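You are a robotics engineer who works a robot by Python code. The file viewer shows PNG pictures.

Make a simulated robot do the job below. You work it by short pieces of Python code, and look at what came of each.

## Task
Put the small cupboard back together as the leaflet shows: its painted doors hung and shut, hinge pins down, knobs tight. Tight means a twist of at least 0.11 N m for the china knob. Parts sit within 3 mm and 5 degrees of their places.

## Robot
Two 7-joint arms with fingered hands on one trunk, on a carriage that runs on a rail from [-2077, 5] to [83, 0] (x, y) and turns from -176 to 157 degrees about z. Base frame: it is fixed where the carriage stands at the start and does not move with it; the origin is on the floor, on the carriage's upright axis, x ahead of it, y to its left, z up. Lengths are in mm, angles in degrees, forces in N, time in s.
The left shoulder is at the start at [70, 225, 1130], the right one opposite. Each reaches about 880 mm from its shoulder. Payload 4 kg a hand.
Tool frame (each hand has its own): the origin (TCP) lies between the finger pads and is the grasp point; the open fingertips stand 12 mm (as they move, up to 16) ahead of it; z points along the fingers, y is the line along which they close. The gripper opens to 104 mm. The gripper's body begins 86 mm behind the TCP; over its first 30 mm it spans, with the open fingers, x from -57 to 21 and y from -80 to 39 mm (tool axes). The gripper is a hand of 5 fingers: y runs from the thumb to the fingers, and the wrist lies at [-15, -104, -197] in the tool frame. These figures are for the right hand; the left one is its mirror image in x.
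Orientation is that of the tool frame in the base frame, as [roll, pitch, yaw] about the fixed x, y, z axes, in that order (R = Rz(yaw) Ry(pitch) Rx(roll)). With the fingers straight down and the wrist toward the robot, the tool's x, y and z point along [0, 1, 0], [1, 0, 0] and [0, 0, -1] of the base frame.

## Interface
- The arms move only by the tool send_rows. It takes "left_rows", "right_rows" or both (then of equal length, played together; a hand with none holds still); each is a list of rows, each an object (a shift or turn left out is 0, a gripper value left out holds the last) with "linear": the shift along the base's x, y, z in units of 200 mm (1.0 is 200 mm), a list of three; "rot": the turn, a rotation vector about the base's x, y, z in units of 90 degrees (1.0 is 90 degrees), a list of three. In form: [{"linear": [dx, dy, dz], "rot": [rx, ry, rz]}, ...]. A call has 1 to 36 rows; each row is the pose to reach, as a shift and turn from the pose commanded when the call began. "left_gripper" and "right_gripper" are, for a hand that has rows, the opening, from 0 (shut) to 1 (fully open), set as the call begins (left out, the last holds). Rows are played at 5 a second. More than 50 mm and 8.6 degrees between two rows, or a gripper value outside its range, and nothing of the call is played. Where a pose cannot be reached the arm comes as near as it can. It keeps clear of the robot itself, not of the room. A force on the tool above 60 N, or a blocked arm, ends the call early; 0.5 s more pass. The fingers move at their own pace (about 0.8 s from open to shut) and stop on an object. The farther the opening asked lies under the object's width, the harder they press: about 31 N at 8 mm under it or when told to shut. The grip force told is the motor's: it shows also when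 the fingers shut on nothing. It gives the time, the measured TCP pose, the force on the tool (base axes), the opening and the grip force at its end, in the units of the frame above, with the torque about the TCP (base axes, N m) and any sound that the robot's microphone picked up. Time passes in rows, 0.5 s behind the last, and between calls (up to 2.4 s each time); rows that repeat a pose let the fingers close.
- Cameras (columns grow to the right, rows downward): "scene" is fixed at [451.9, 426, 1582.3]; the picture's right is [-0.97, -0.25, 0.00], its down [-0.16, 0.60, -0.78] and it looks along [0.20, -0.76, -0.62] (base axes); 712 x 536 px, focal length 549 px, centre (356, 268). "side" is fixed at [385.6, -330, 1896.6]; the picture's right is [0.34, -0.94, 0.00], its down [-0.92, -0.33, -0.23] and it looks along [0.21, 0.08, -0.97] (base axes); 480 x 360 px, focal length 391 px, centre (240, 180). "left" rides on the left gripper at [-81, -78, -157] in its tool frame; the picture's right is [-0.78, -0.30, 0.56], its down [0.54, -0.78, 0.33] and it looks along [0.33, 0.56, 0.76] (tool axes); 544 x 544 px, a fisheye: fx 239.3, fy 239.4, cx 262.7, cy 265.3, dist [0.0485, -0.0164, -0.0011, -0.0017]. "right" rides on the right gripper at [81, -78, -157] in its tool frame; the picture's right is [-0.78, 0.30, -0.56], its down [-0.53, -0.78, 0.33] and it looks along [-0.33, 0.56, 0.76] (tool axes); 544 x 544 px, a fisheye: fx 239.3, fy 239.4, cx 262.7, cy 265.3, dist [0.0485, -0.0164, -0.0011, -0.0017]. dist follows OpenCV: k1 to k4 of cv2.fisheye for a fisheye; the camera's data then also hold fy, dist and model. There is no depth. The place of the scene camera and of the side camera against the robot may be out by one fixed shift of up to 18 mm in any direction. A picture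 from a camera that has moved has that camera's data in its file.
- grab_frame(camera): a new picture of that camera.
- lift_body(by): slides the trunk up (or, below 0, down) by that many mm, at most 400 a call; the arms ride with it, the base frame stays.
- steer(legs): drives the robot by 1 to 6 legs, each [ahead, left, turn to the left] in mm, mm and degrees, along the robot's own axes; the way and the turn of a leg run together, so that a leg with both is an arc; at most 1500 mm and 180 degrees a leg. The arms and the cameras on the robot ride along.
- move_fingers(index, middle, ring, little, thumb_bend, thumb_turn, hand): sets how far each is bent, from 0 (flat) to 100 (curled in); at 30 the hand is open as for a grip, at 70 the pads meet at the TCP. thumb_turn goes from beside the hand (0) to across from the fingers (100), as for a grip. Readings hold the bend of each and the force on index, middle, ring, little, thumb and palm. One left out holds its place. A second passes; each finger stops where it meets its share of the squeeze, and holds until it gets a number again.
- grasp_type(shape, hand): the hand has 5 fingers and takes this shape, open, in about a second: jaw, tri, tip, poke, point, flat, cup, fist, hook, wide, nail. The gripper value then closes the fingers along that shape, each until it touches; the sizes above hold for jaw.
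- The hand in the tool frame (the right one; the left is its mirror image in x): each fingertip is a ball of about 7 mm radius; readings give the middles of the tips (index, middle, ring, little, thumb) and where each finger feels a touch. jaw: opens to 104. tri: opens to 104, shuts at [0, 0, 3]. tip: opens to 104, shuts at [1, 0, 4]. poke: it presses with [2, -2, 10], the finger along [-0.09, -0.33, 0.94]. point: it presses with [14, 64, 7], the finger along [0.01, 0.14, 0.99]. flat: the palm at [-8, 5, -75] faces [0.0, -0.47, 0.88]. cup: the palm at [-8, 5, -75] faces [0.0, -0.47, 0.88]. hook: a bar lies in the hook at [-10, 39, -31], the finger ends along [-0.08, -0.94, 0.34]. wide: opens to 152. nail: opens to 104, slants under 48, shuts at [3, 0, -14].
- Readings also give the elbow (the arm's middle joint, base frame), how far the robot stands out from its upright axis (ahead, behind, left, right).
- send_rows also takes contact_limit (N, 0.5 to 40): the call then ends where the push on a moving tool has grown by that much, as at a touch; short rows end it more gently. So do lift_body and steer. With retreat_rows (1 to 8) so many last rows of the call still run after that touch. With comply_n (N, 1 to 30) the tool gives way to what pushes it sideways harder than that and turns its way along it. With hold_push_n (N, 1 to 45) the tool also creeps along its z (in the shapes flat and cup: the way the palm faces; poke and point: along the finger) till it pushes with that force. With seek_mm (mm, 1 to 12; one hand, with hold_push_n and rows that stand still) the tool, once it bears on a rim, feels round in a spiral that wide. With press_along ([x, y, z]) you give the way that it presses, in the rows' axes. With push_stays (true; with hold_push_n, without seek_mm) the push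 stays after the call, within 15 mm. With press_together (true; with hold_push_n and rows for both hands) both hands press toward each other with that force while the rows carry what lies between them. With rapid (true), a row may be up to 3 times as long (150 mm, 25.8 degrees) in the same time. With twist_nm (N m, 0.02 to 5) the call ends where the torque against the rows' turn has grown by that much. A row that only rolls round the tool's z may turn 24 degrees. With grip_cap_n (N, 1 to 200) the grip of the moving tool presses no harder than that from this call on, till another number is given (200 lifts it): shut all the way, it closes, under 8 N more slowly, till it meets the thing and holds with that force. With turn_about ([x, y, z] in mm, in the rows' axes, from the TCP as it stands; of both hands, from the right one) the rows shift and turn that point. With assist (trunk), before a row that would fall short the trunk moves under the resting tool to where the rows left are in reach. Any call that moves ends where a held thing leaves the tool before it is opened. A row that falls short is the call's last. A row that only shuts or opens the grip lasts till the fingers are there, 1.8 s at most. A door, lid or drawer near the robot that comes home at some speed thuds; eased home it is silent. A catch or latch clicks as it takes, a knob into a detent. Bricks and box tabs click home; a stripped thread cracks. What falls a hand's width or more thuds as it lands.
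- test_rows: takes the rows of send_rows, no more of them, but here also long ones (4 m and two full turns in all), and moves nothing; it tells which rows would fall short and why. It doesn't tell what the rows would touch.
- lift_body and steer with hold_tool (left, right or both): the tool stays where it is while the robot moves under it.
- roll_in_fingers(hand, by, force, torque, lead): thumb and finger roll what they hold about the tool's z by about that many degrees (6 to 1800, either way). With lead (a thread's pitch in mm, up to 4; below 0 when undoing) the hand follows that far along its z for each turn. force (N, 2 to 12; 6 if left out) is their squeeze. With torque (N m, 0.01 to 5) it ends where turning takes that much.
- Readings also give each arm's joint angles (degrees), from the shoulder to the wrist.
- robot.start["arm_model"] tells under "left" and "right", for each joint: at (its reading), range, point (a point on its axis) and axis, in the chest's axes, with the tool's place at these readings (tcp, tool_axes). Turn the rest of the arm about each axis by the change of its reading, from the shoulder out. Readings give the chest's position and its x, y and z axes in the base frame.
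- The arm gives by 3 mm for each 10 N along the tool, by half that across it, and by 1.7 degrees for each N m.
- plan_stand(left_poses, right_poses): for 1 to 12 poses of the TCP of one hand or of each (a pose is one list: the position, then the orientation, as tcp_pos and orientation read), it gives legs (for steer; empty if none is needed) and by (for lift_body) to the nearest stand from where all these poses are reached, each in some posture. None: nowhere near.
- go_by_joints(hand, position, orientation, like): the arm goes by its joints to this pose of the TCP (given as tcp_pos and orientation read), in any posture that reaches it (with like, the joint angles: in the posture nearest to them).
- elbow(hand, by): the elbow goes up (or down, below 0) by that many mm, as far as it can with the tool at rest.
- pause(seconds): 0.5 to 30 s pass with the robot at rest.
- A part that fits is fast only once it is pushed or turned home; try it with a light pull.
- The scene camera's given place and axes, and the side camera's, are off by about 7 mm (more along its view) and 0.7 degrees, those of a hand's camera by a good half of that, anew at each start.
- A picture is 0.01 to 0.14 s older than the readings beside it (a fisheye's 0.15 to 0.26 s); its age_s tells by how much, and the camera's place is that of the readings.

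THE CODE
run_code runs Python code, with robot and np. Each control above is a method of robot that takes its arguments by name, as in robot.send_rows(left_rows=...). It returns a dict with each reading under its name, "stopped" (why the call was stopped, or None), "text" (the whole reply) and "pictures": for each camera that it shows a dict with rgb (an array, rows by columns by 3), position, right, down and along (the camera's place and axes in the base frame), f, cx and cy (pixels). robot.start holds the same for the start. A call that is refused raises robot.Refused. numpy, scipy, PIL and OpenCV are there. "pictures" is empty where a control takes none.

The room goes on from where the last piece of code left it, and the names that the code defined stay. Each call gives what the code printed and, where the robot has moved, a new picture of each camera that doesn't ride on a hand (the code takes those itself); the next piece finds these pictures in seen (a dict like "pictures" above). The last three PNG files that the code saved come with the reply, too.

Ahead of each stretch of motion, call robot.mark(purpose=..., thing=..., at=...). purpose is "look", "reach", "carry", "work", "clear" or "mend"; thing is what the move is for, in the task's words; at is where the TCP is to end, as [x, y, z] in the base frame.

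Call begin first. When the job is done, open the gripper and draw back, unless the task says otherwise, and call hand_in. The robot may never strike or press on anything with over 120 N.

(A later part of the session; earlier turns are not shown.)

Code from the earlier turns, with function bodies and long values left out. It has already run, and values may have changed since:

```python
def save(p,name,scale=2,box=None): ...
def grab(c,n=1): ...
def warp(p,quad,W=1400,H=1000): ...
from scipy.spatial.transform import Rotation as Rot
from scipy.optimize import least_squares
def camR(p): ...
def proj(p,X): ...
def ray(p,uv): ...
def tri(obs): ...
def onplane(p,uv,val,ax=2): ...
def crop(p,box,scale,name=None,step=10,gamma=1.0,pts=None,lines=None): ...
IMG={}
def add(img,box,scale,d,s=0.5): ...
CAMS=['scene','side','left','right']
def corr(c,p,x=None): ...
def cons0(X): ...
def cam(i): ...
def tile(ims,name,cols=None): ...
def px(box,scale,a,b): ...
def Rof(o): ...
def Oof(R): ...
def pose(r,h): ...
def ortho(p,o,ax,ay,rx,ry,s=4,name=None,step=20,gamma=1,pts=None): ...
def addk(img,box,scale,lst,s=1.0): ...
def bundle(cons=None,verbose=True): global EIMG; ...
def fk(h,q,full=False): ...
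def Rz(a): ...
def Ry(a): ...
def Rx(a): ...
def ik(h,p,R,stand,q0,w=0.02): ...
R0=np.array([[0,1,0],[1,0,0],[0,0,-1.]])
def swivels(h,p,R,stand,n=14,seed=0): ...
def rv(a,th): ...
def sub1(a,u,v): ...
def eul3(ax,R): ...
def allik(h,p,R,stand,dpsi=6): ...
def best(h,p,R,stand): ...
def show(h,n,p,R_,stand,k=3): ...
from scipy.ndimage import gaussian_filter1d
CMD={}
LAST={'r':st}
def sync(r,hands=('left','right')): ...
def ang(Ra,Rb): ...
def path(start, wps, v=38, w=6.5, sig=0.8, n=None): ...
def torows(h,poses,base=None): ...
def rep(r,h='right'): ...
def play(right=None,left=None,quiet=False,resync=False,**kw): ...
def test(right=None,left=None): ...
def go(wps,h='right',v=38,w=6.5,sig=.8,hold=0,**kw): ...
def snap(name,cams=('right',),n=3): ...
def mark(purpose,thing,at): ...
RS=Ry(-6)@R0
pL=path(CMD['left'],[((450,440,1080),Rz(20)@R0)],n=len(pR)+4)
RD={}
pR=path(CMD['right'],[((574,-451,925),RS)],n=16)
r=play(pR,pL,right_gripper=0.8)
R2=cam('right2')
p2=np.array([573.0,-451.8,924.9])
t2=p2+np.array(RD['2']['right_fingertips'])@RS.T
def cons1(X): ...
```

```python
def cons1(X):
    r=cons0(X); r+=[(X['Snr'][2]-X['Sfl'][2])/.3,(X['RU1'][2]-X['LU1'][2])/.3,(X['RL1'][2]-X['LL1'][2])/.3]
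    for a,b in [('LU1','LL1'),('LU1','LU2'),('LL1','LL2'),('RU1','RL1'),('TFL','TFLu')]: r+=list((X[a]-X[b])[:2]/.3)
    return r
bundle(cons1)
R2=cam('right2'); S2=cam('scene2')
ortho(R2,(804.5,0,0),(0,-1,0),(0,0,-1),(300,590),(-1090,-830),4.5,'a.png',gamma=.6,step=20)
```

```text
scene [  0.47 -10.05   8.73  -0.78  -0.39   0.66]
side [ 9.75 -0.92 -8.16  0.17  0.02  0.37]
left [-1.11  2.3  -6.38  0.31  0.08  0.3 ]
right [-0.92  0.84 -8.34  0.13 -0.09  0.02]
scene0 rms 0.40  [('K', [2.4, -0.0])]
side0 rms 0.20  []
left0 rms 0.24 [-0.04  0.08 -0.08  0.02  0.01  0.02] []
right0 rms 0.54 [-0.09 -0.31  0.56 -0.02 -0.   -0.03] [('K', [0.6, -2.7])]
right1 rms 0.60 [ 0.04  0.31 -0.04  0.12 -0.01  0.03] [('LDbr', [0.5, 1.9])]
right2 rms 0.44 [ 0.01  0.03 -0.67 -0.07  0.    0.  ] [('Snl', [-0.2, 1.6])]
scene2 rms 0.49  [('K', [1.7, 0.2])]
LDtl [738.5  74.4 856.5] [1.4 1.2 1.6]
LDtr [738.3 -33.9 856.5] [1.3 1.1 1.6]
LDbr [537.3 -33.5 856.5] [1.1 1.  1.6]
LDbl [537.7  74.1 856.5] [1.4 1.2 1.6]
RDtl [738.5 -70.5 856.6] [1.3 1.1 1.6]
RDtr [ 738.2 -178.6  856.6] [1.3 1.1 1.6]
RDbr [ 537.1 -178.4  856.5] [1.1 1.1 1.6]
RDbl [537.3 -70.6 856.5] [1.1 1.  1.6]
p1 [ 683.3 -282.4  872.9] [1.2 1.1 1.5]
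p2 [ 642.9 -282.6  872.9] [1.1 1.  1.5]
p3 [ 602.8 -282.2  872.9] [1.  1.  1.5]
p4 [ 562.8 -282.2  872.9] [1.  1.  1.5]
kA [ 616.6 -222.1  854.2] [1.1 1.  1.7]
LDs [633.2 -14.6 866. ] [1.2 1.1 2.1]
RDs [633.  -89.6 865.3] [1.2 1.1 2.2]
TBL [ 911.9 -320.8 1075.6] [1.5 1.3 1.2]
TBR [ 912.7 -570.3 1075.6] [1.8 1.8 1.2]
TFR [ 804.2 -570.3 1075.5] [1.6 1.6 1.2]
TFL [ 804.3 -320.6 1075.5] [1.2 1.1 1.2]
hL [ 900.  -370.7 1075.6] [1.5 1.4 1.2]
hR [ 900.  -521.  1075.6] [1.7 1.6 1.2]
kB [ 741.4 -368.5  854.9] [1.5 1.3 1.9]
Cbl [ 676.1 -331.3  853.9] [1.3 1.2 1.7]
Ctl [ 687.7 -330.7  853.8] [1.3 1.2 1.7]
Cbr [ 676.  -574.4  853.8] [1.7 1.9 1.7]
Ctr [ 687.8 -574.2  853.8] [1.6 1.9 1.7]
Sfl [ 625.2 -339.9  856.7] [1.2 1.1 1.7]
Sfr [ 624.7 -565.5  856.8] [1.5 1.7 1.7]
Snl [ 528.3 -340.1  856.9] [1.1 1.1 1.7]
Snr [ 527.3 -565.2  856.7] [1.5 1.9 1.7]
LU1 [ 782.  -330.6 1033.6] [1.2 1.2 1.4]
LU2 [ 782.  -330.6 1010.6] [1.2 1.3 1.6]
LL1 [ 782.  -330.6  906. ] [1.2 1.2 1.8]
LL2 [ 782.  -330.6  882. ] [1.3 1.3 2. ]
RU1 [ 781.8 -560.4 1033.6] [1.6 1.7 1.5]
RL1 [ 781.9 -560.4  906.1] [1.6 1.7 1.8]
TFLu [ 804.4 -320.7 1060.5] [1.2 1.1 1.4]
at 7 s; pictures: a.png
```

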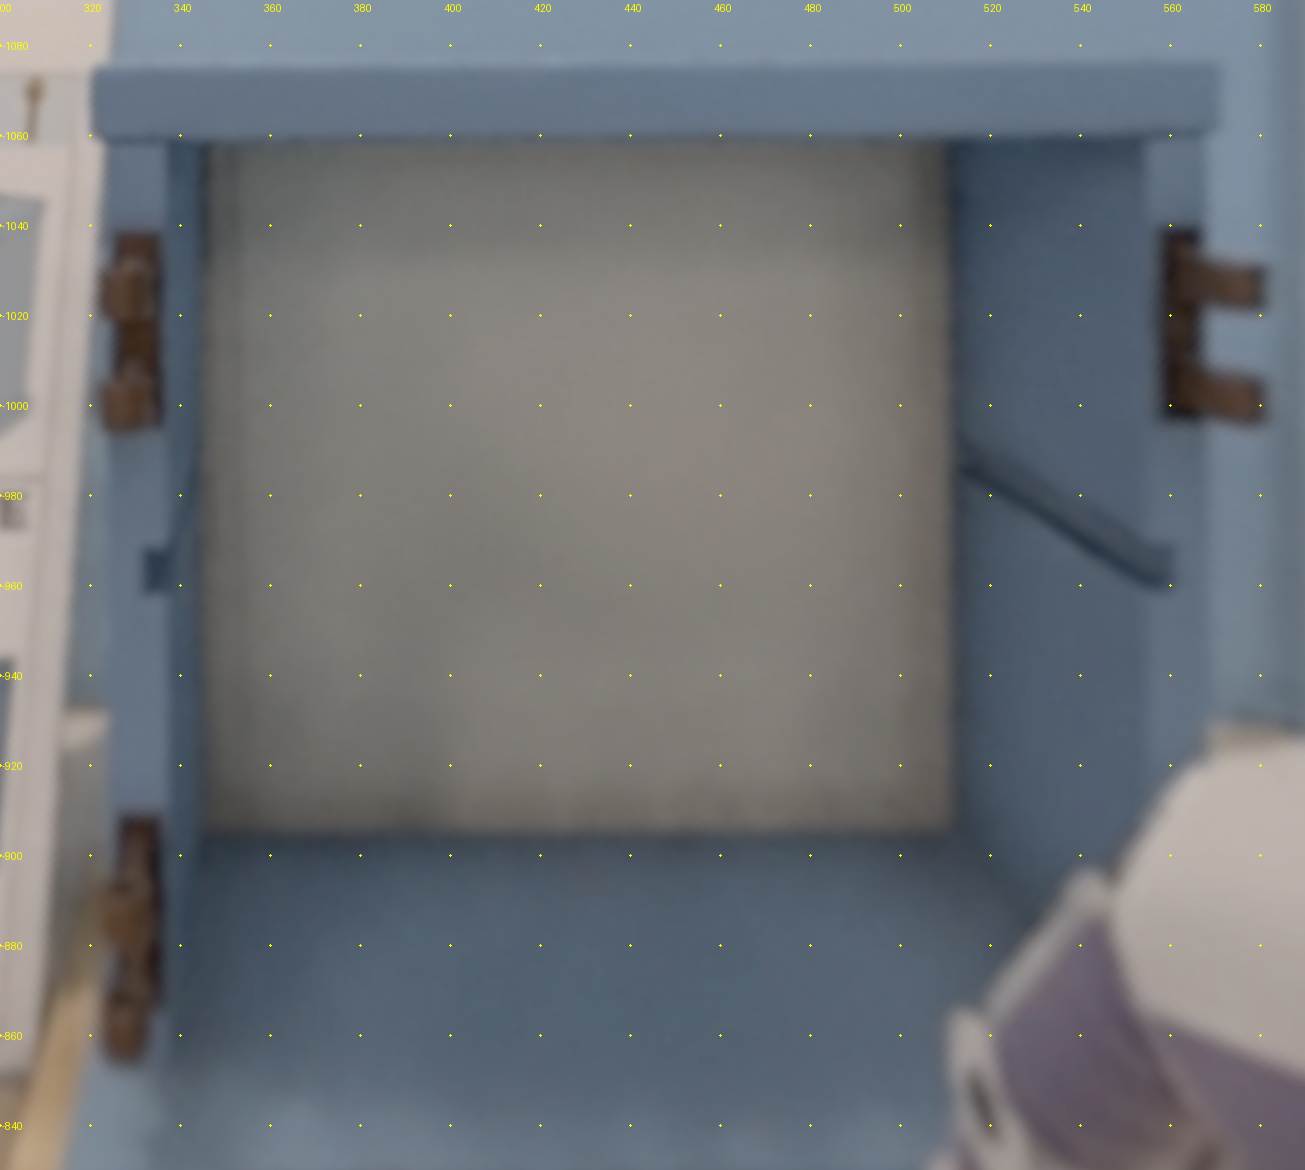

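```python
mark('reach','shelf',[574.8,-447,849.5])
go([((574.8,-447,864),RS)],v=25,quiet=True)
r=go([((574.8,-447,849.5),RS)],v=5,sig=0,contact_limit=4)
if not r['stopped']:
    r=play([CMD['right']]*4,right_gripper=0.61,grip_cap_n=20)
snap('3',('right','scene')); RD['3']=r
tile([crop(cam('right3'),(40,200,380,480),2,step=0),crop(cam('scene3'),(350,230,460,345),5,step=0)],'a.png')
```

```text
t=9.3 right stopped: None tcp [ 573.3 -448.   849.1] cmd [ 574.8 -447.   849.5] rot err [-0.   0.1  0.1] F [0.7, 0.0, -0.6] M [0.0, 0.02, -0.01] w 120.7 gf 0.2
   q [-16.7, 35.2, 47.2, 118.4, 48.8, -81.2, -4.9] elbow [178.0, -422.4, 865.4] ff [0.0, 0.1, 0.1, 0.0, 0.0, 0.0] tips [[6.1, 66.2, -2.3], [-10.5, 67.8, -0.9], [-28.6, 67.3, -5.1], [-43.1, 66.1, -25.3], [1.1, -67.6, -3.0]]
    right joints allow a turn about the tool's z of: [250.0, -190.0]
t=11.2 right stopped: None tcp [ 573.6 -447.   850.4] cmd [ 574.8 -447.   849.5] rot err [-0.2 -0.1  0.2] F [1.5, 0.1, 2.4] M [-0.01, -0.16, 0.02] w 95.7 gf 11.9
   q [-16.7, 35.2, 47.4, 118.5, 48.9, -81.1, -5.0] elbow [178.0, -422.4, 865.4] ff [8.6, 3.3, 1.5, 0.1, 13.2, 0.0] tips [[6.0, 58.0, 2.3], [-11.0, 54.8, 3.4], [-27.2, 55.7, 0.5], [-43.2, 52.0, -17.4], [0.1, -56.4, 2.5]]
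    right_touch: [[5.9, 49.7, -1.4], [-11.2, 49.9, 2.7], [-27.3, 49.6, -1.5], -, [0.9, -49.1, -10.9]] | right joints allow a turn about the tool's z of: [250.0, -190.0]
at 11 s; pictures: scene, side, a.png
```

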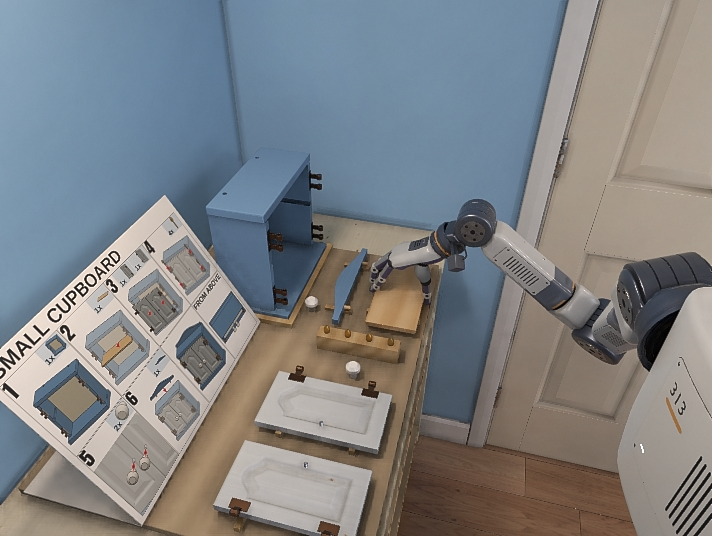

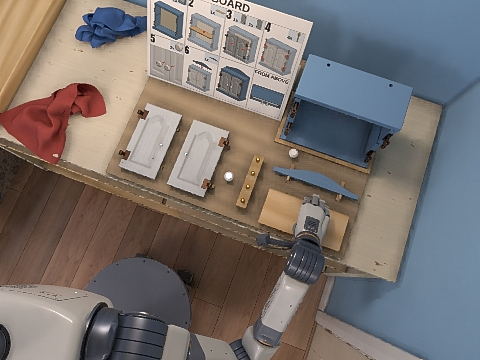

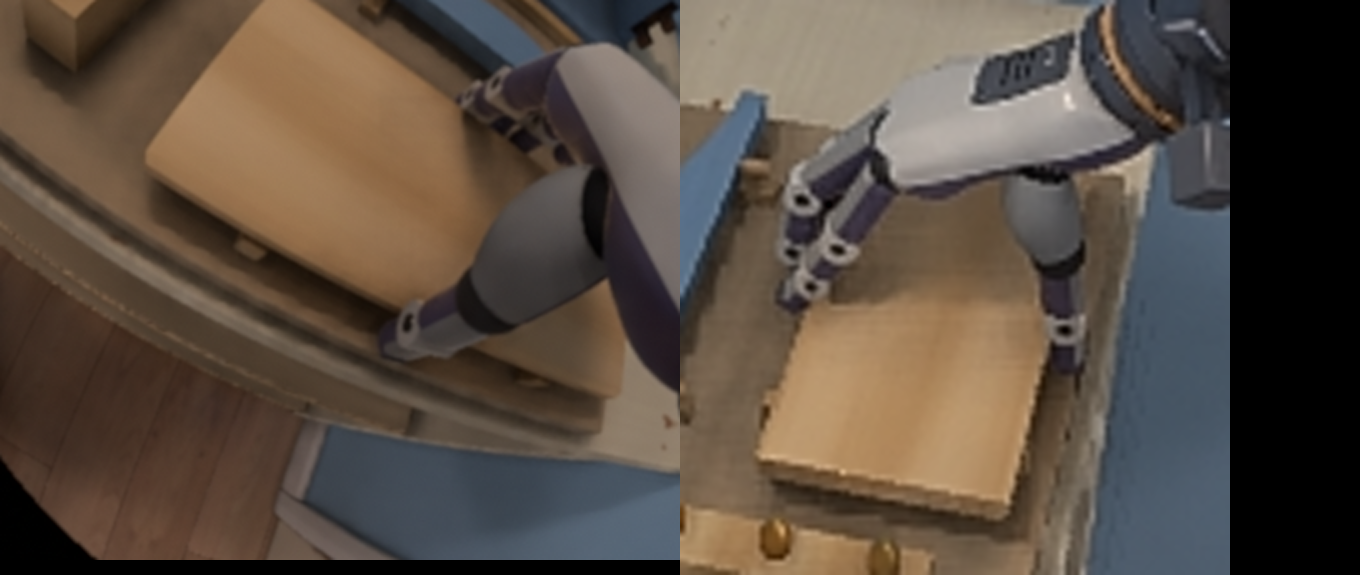

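```python
mark('carry','shelf',[782,-440,961])
r=go([((574.8,-447,870),RS,12),((600,-445,935),RS,28),((690,-440.2,961),RS,32),((750,-440.2,960.8),RS,22)],hold=2)
snap('4',('right','scene','side')); RD['4']=r
print(IMG['right4'][1]['position']-RS@[81,-78,-157])
tile([crop(cam('right4'),(70,130,400,460),2,step=0,gamma=.7),crop(cam('scene4'),(240,140,370,290),5,step=0,gamma=.7)],'a.png')
```

```text
t=12.6 right stopped: stopped in row 5 (right hand): the held thing left the tool; the commanded pose is now the measured one tcp [ 580.7 -449.1  886. ] cmd [ 580.7 -449.1  886. ] rot err [0. 0. 0.] F [0.8, -0.1, 1.0] M [0.0, -0.03, -0.01] w 95.7 gf 0.0
   q [-14.1, 39.7, 48.0, 119.1, 50.9, -85.6, -1.6] elbow [198.8, -440.1, 883.7] ff [0.0, 0.1, 0.0, 0.0, 0.0, 0.0] tips [[6.2, 51.0, 4.6], [-11.0, 53.0, 4.1], [-26.8, 52.8, 1.6], [-42.9, 52.8, -16.6], [0.0, -53.7, 3.3]]
    right joints allow a turn about the tool's z of: [70.0, -190.0] | stopped in row 5 (right hand): the held thing left the tool; the commanded pose is now the measured one
[ 581.88 -446.9   885.31]
at 13 s; pictures: scene, side, a.png
```

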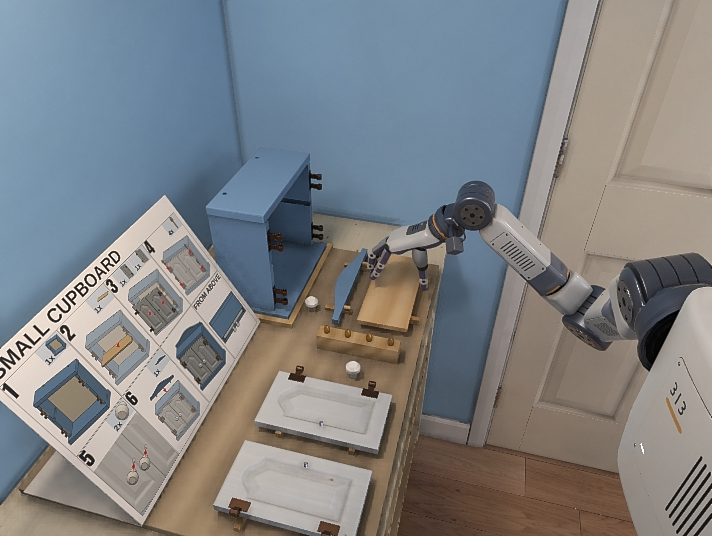

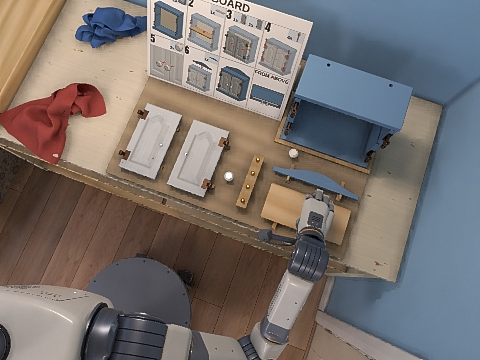

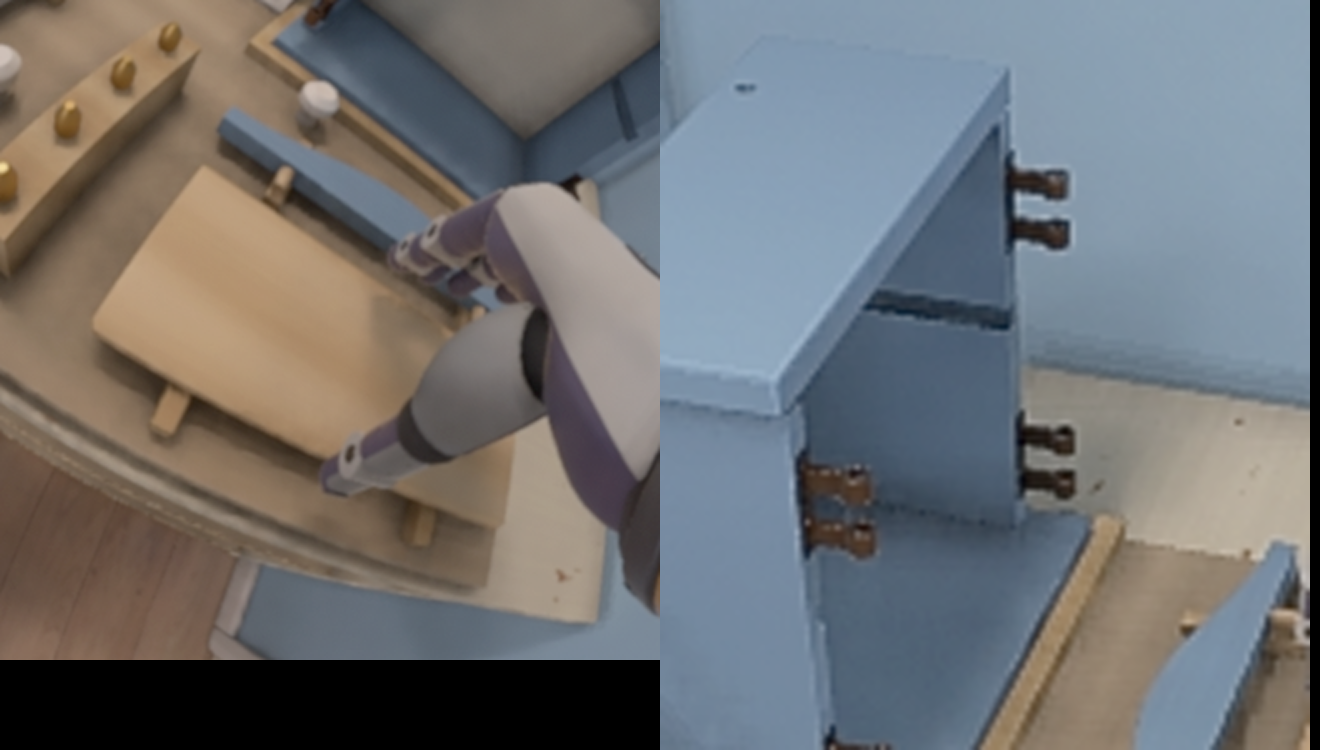

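```python
S1=corr('scene',IMG['scene1'][1]); p1,R1=pose(RD['1'],'right')
ims=[ortho(S1,p1+R1@[xx,0,0],R1[:,1],R1[:,2],(10,90),(-110,25),7,step=10,pts=[t[1:] for t in RD['1']['right_fingertips'][:4]]) for xx in (6,-11)]
tile(ims,'a.png')
pl1,Rl1=pose(RD['1'],'left')
tile([crop(S1,(30,240,140,380),6,step=10),crop(S1,(320,50,435,150),6,step=10)],'b.png')
tile([crop(cam('scene3'),(362,245,402,300),14,step=10),crop(cam('right3'),(260,215,350,300),8,step=10,gamma=.7)],'c.png')
```

```text
at 13 s; pictures: a.png, b.png, c.png
```

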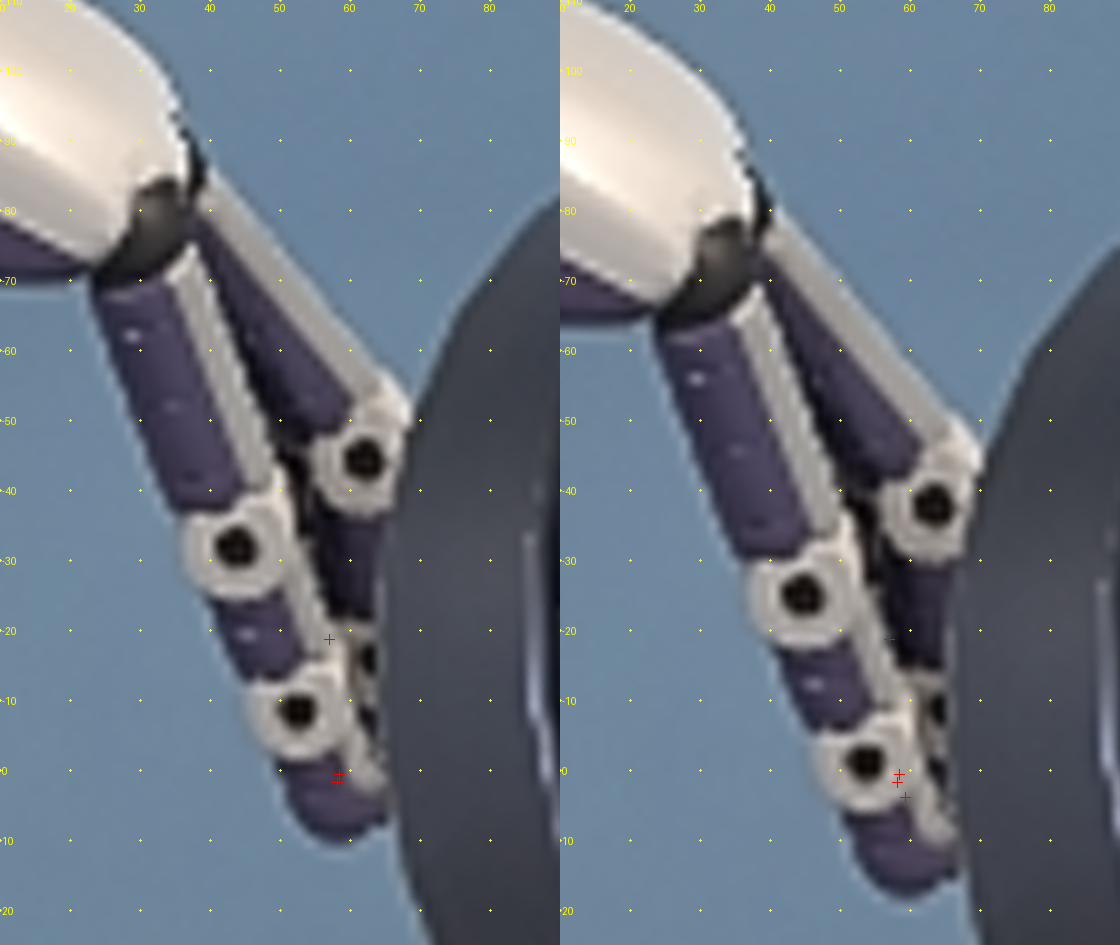

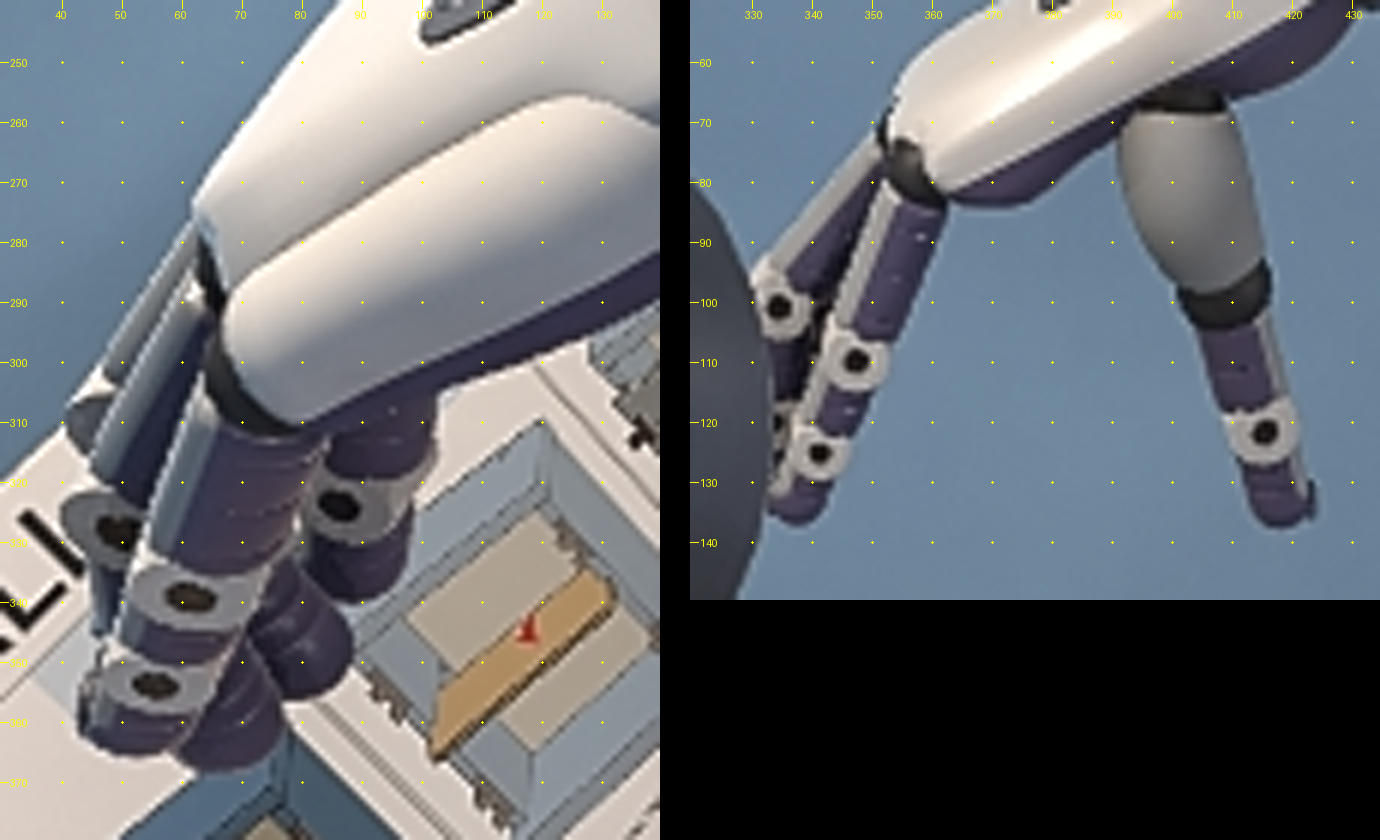

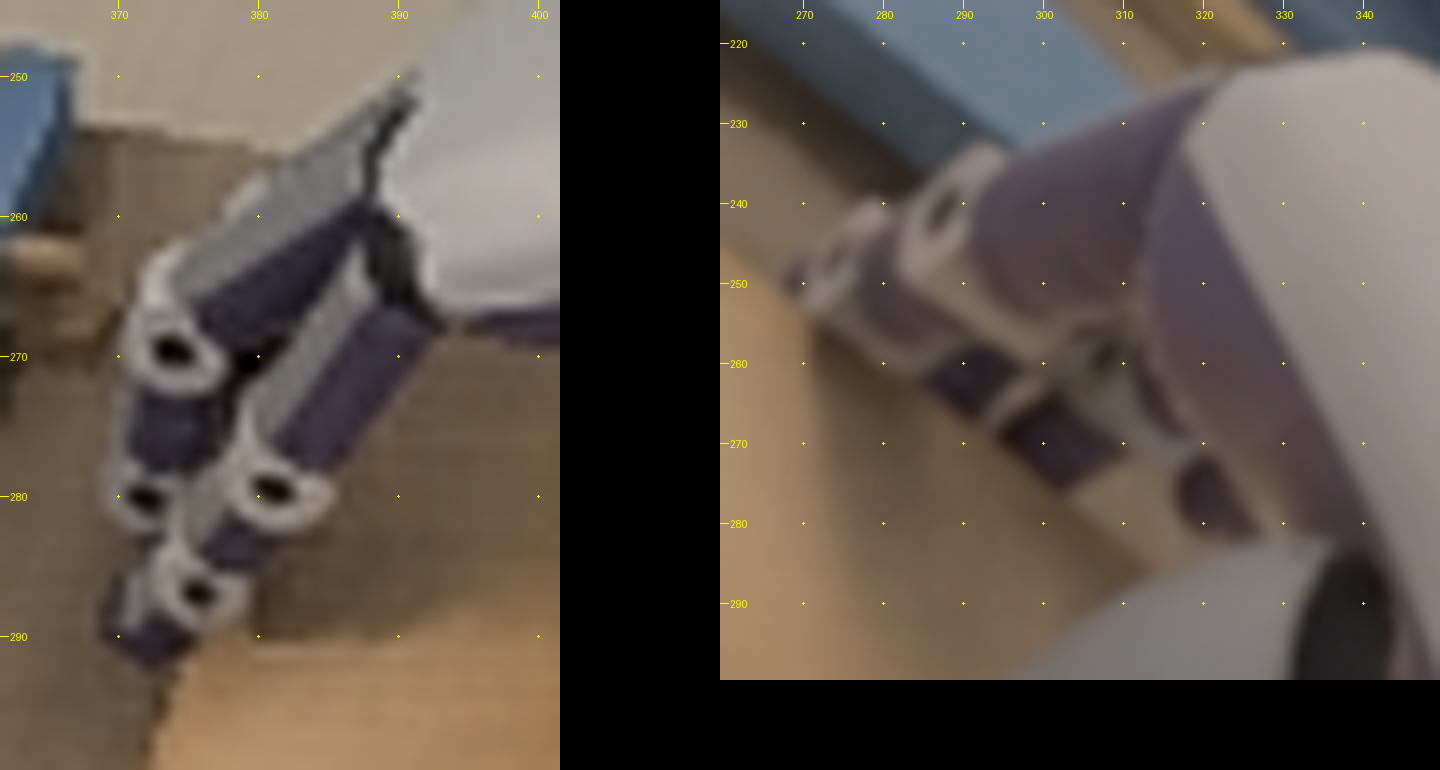

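```python
print(RD['4']['right_bend'],RD['3']['right_bend'],RD['2']['right_bend'])
print([l for l in RD['4']['text'].split('\n') if 'sound' in l.lower()])
tile([ortho(cam(i),(0,0,856.8),(0,-1,0),(-1,0,0),(320,590),(-670,-510),2.6,step=20) for i in ('right4','scene4','side4','right3')],'a.png',2)
```

```text
[34.0, 34.0, 34.0, 36.0, 33.0, 98.0] [31.0, 33.0, 33.0, 37.0, 34.0, 97.0] [26.0, 25.0, 25.0, 19.0, 1.0, 97.0]
[]
at 13 s; pictures: a.png
```

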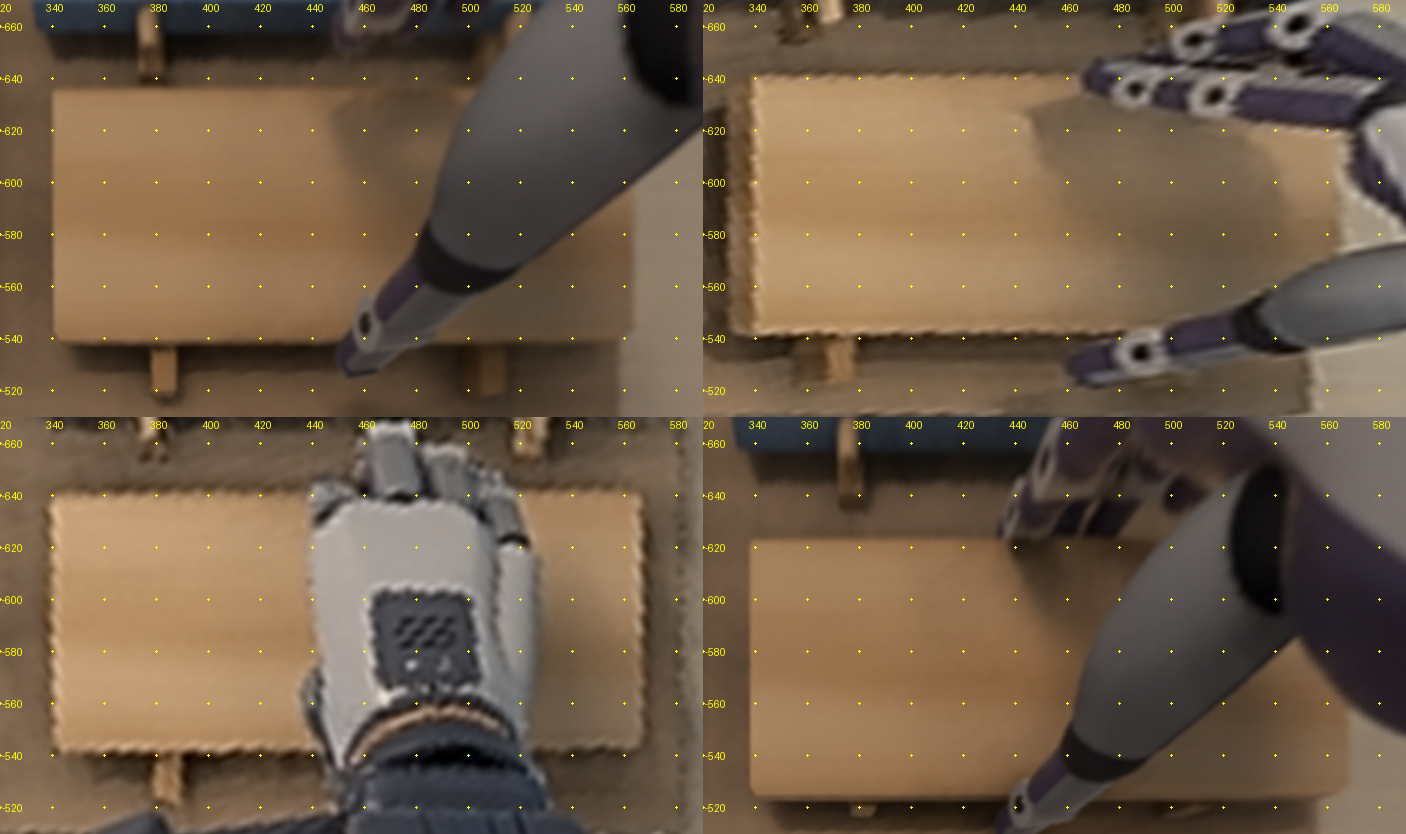

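```python
RS2=Rz(10)@Ry(-4)@R0
CMD['right']=(np.array([581.6,-448,885.6]),CMD['right'][1])
mark('mend','shelf',[590.8,-442.9,849.2])
go([((590.8,-442.9,876),RS2,6,4),((590.8,-442.9,862),RS2,10)],right_gripper=0.8,quiet=True)
r=go([((590.8,-442.9,849.2),RS2)],v=5,sig=0,contact_limit=4)
if not r['stopped']:
    r=robot.move_fingers(middle=46,ring=46,thumb_bend=46,hand='right'); rep(r); print(r['right_bend'])
snap('5',('right','scene')); RD['5']=r
tile([crop(cam('right5'),(40,200,380,480),2,step=0),crop(cam('scene5'),(345,230,455,345),5,step=0)],'a.png')
```

```text
t=15.4 right stopped: None tcp [ 591.4 -444.1  849.6] cmd [ 590.8 -442.9  849.2] rot err [ 0.  -0.1  0.1] F [-0.5, -0.4, 0.4] M [-0.03, 0.02, -0.01] w 121.8 gf 0.0
   q [-14.4, 40.0, 44.5, 112.5, 56.4, -81.6, -12.9] elbow [196.3, -439.1, 881.2] ff [0.0, 0.1, 0.1, 0.1, 0.0, 0.1] tips [[6.3, 68.1, -2.4], [-11.3, 67.7, -1.6], [-28.0, 67.8, -5.4], [-43.6, 64.9, -25.1], [-0.7, -67.5, -4.0]]
    right joints allow a turn about the tool's z of: [80.0, -180.0]
t=16.7 right stopped: None tcp [ 591.5 -444.   849.5] cmd [ 590.8 -442.9  849.2] rot err [-0.1 -0.2  0. ] F [1.1, 0.4, 0.6] M [0.0, -0.07, 0.0] w 113.5 gf 12.7
   q [-14.4, 40.0, 44.5, 112.5, 56.4, -81.5, -13.0] elbow [198.5, -437.5, 882.1] ff [0.0, 6.5, 6.3, 0.1, 12.8, 0.0] tips [[6.3, 68.1, -2.4], [-11.2, 47.6, 3.3], [-27.9, 44.0, 1.1], [-43.6, 64.9, -25.1], [4.4, -61.1, 0.7]]
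    right_touch: [-, [-9.8, 42.9, 2.1], [-27.5, 39.2, 1.0], -, [4.1, -54.7, -10.0]]
[25.0, 39.0, 42.0, 19.0, 38.0, 95.0]
at 17 s; pictures: scene, side, a.png
```

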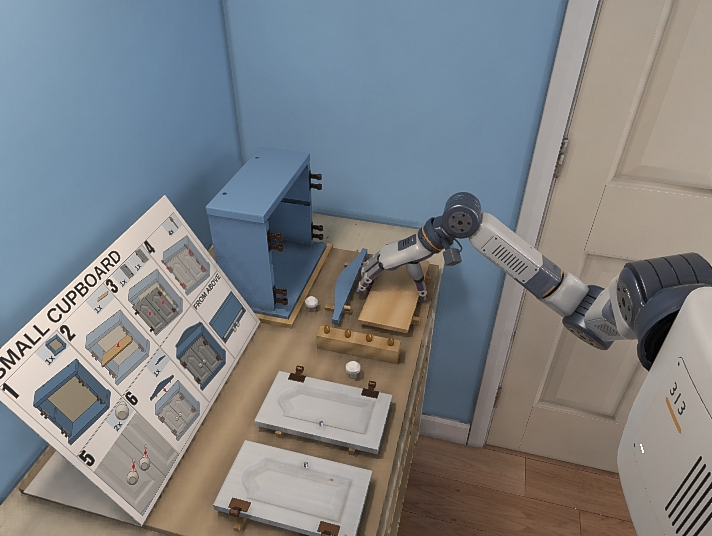

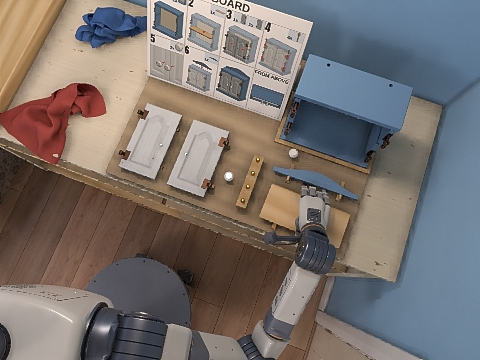

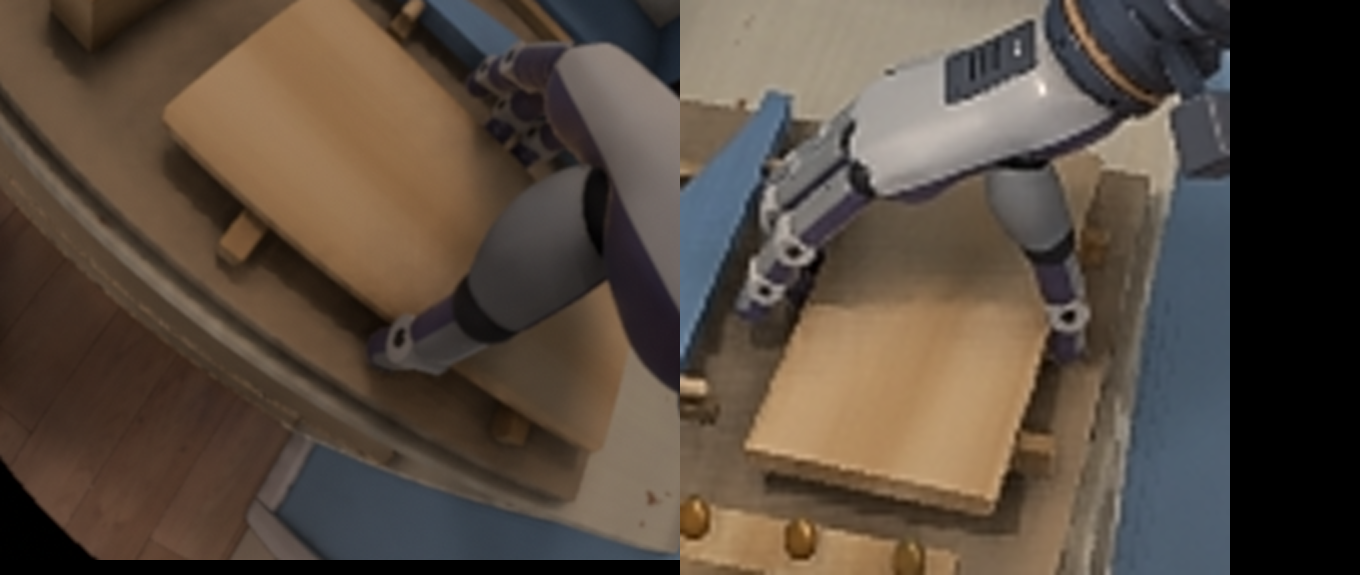

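```python
mark('carry','shelf',[782,-436,961])
r=go([((590.8,-442.9,854),RS2,3),((592,-442.5,868),RS2,6)],hold=3)
snap('6',('right','scene')); RD['6']=r
tile([crop(cam('right6'),(40,200,380,480),2,step=0),crop(cam('scene6'),(345,230,455,345),5,step=0)],'a.png')
```

```text
t=18.6 right stopped: None tcp [ 591.2 -442.9  866.9] cmd [ 592.  -442.5  868. ] rot err [ 0.1 -0.1 -0. ] F [-0.5, -0.1, -1.5] M [0.0, 0.02, 0.01] w 113.5 gf 12.9
   q [-13.5, 41.9, 45.3, 113.2, 57.5, -83.6, -11.3] elbow [207.1, -445.1, 890.2] ff [0.1, 6.6, 6.4, 0.0, 13.1, 0.1] tips [[6.3, 68.1, -2.4], [-11.2, 47.6, 3.3], [-27.9, 44.0, 1.1], [-43.6, 64.9, -25.1], [4.5, -61.2, -0.2]]
    right_touch: [-, [-9.7, 43.7, 2.3], [-27.1, 38.7, 1.0], -, [3.2, -55.1, -9.9]] | right joints allow a turn about the tool's z of: [80.0, -180.0]
at 19 s; pictures: scene, side, a.png
```

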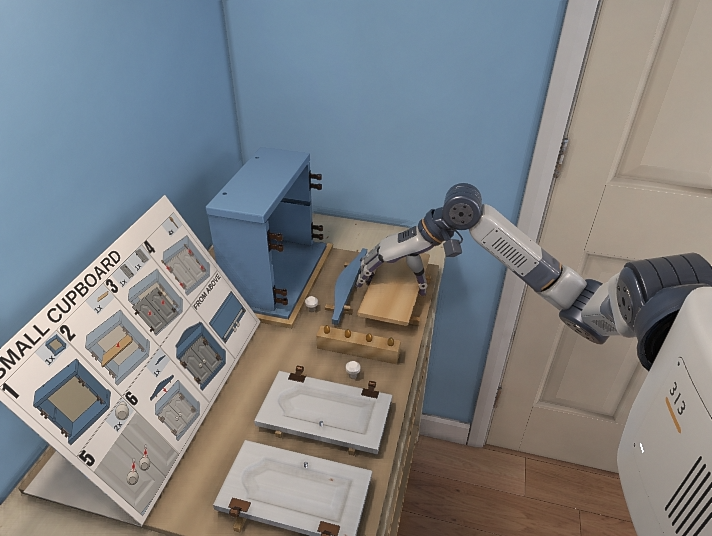

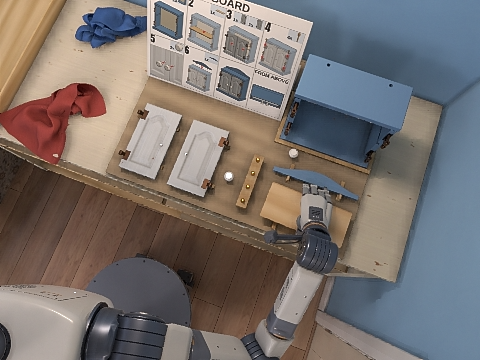

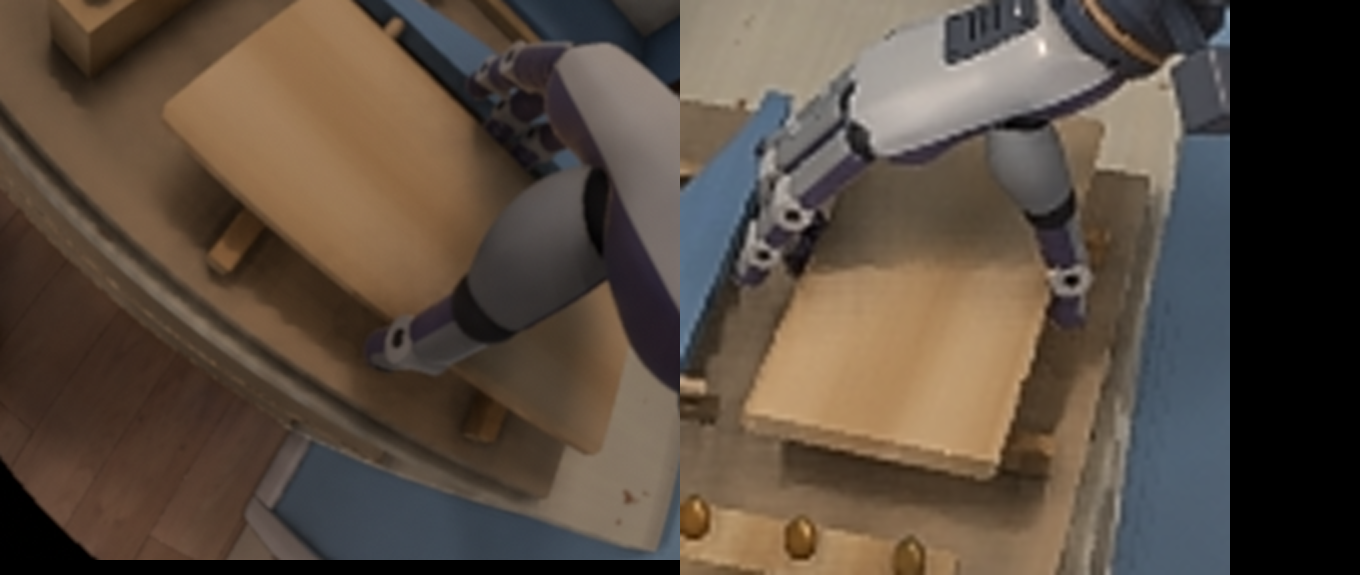

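```python
from scipy.ndimage import map_coordinates, gaussian_filter
def findedges(p,segs,rng=3.0,stepmm=4,thr=2.0):
    # segs: list of (A,B) world; returns (seg index,t,uv,normal)
    im=[gaussian_filter(p['rgb'][...,k].astype(float),.6) for k in range(3)]; out=[]
    o=np.arange(-rng-1,rng+1.01,.1)
    for j,(A,B) in enumerate(segs):
        A=np.array(A,float);B=np.array(B,float); n=max(2,int(np.linalg.norm(B-A)/stepmm))
        for t in (np.arange(n)+.5)/n:
            X=A+t*(B-A); u=proj(p,[X,X+(B-A)*.002]); d=u[1]-u[0]; d/=np.linalg.norm(d); nn=np.array([-d[1],d[0]])
            pr=0
            for s in (-1,0,1):
                Q=u[0]+s*d+o[:,None]*nn; pr=pr+np.array([map_coordinates(c,[Q[:,1],Q[:,0]],order=1) for c in im])/3
            g=np.linalg.norm(gaussian_filter1d(pr,5,axis=1,order=1),axis=0)*10; g=g[10:-10]; k=g.argmax()
            if 0<k<len(g)-1 and g[k]>thr: out.append((j,t,u[0]+o[10+k]*nn,nn))
    return out
def edgeres(p,segs,E):
    if not E: return np.zeros(0)
    Sg=np.array(segs,float); j=[e[0] for e in E]; t=np.array([e[1] for e in E])[:,None]
    return ((proj(p,Sg[j,0]*(1-t)+Sg[j,1]*t)-np.array([e[2] for e in E]))*np.array([e[3] for e in E])).sum(1)
def efit(model,x0,sig,rngs=(4,2.5,1.5),s=.4,stepmm=4,verbose=True):
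    # model(x)-> list of (camera, segs)
    x=np.array(x0,float); x0=np.array(x0,float); sig=np.array(sig,float)
    for rg in rngs:
        Es=[findedges(p,sg,rg,stepmm) for p,sg in model(x)]
        f=lambda x:np.concatenate([edgeres(p,sg,E)/s for (p,sg),E in zip(model(x),Es)]+[(x-x0)/sig])
        so=least_squares(f,x,loss='cauchy',f_scale=1.5,x_scale=sig); x=so.x
    if verbose:
        for (p,sg),E in zip(model(x),Es):
            r=edgeres(p,sg,E); j=np.array([e[0] for e in E])
            print('  n',len(r),'per seg',[(int((j==k).sum()),round(float(np.median(r[j==k])),2)) if (j==k).any() else None for k in range(len(sg))])
    return x,np.sqrt(np.diag(np.linalg.inv(so.jac.T@so.jac)))
def T6(x,c=(0,0,0)):
    R=Rot.from_rotvec(np.radians(x[3:6])).as_matrix(); c=np.array(c,float)
    return lambda P:(np.array(P,float)-c)@R.T+c+x[:3]
def shift(p,d):
    q=dict(p); q['position']=np.array(p['position'])+d; return q
# shelf in own frame: origin top centre
SL,SW,ST=225.4,97.4,8
def shelfsegs(which):
    a,b=SW/2,SL/2
    S={'farL':((a,b-3,0),(a,25,0)),'left':((a-3,b,0),(-a+3,b,0)),'nearLb':((-a,b-3,-ST),(-a,30,-ST)),'nearL':((-a,b-3,0),(-a,30,0)),'nearRb':((-a,-70,-ST),(-a,-b+3,-ST)),'nearR':((-a,-70,0),(-a,-b+3,0)),
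       'rightN':((-a+3,-b,0),(-15,-b,0)),'leftb':((a-3,b,-ST),(-a+3,b,-ST)),'farR':((a,-75,0),(a,-b+3,0)),'right':((-a+3,-b,0),(a-3,-b,0))}
    return np.array([S[k] for k in which],float)
tile([ortho(cam(i),(0,0,856.8),(0,-1,0),(-1,0,0),(320,590),(-670,-510),2.6,step=20) for i in ('right5','scene5')],'a.png',2)
c5=cam('right5'); s5=cam('scene5')
def m(x):
    T=T6([x[0],x[1],856.8,0,0,x[2]])
    return [(shift(c5,x[3:6]),T(shelfsegs(['farL','left','nearL','nearR','rightN']))),(s5,T(shelfsegs(['farL','leftb','nearL'])))]
x,sd=efit(m,[590,-452.5,0,0,0,0],[5,5,3,2,2,3]); print(x,sd)
print('tcp from cam',IMG['right5'][1]['position']-RS2@[81,-78,-157],IMG['right6'][1]['position']-RS2@[81,-78,-157])
```

```text
n 74 per seg [(21, 0.19), (22, -0.01), (18, -0.21), (6, 0.1), (7, 0.71)]
  n 62 per seg [(21, 0.4), (22, -0.0), (19, -0.4)]
[ 585.52 -459.6    -1.6     4.25   -7.59   -4.1 ] [0.25 0.24 0.06 0.28 0.26 0.25]
tcp from cam [ 589.48 -442.16  849.02] [ 591.78 -441.46  867.62]
at 19 s; pictures: a.png
```

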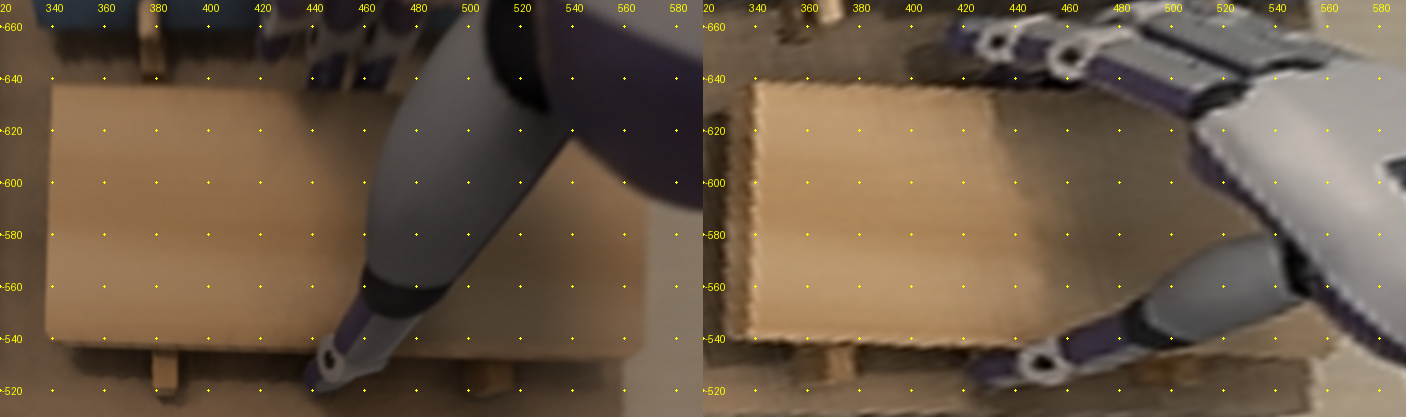

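```python
from matplotlib.path import Path as MP
```

```text
Traceback (most recent call last):
  File "code26", line 2, in <module>
    from matplotlib.path import Path as MP
ModuleNotFoundError: No module named 'matplotlib'
at 19 s; pictures: none, as the robot has not moved
```

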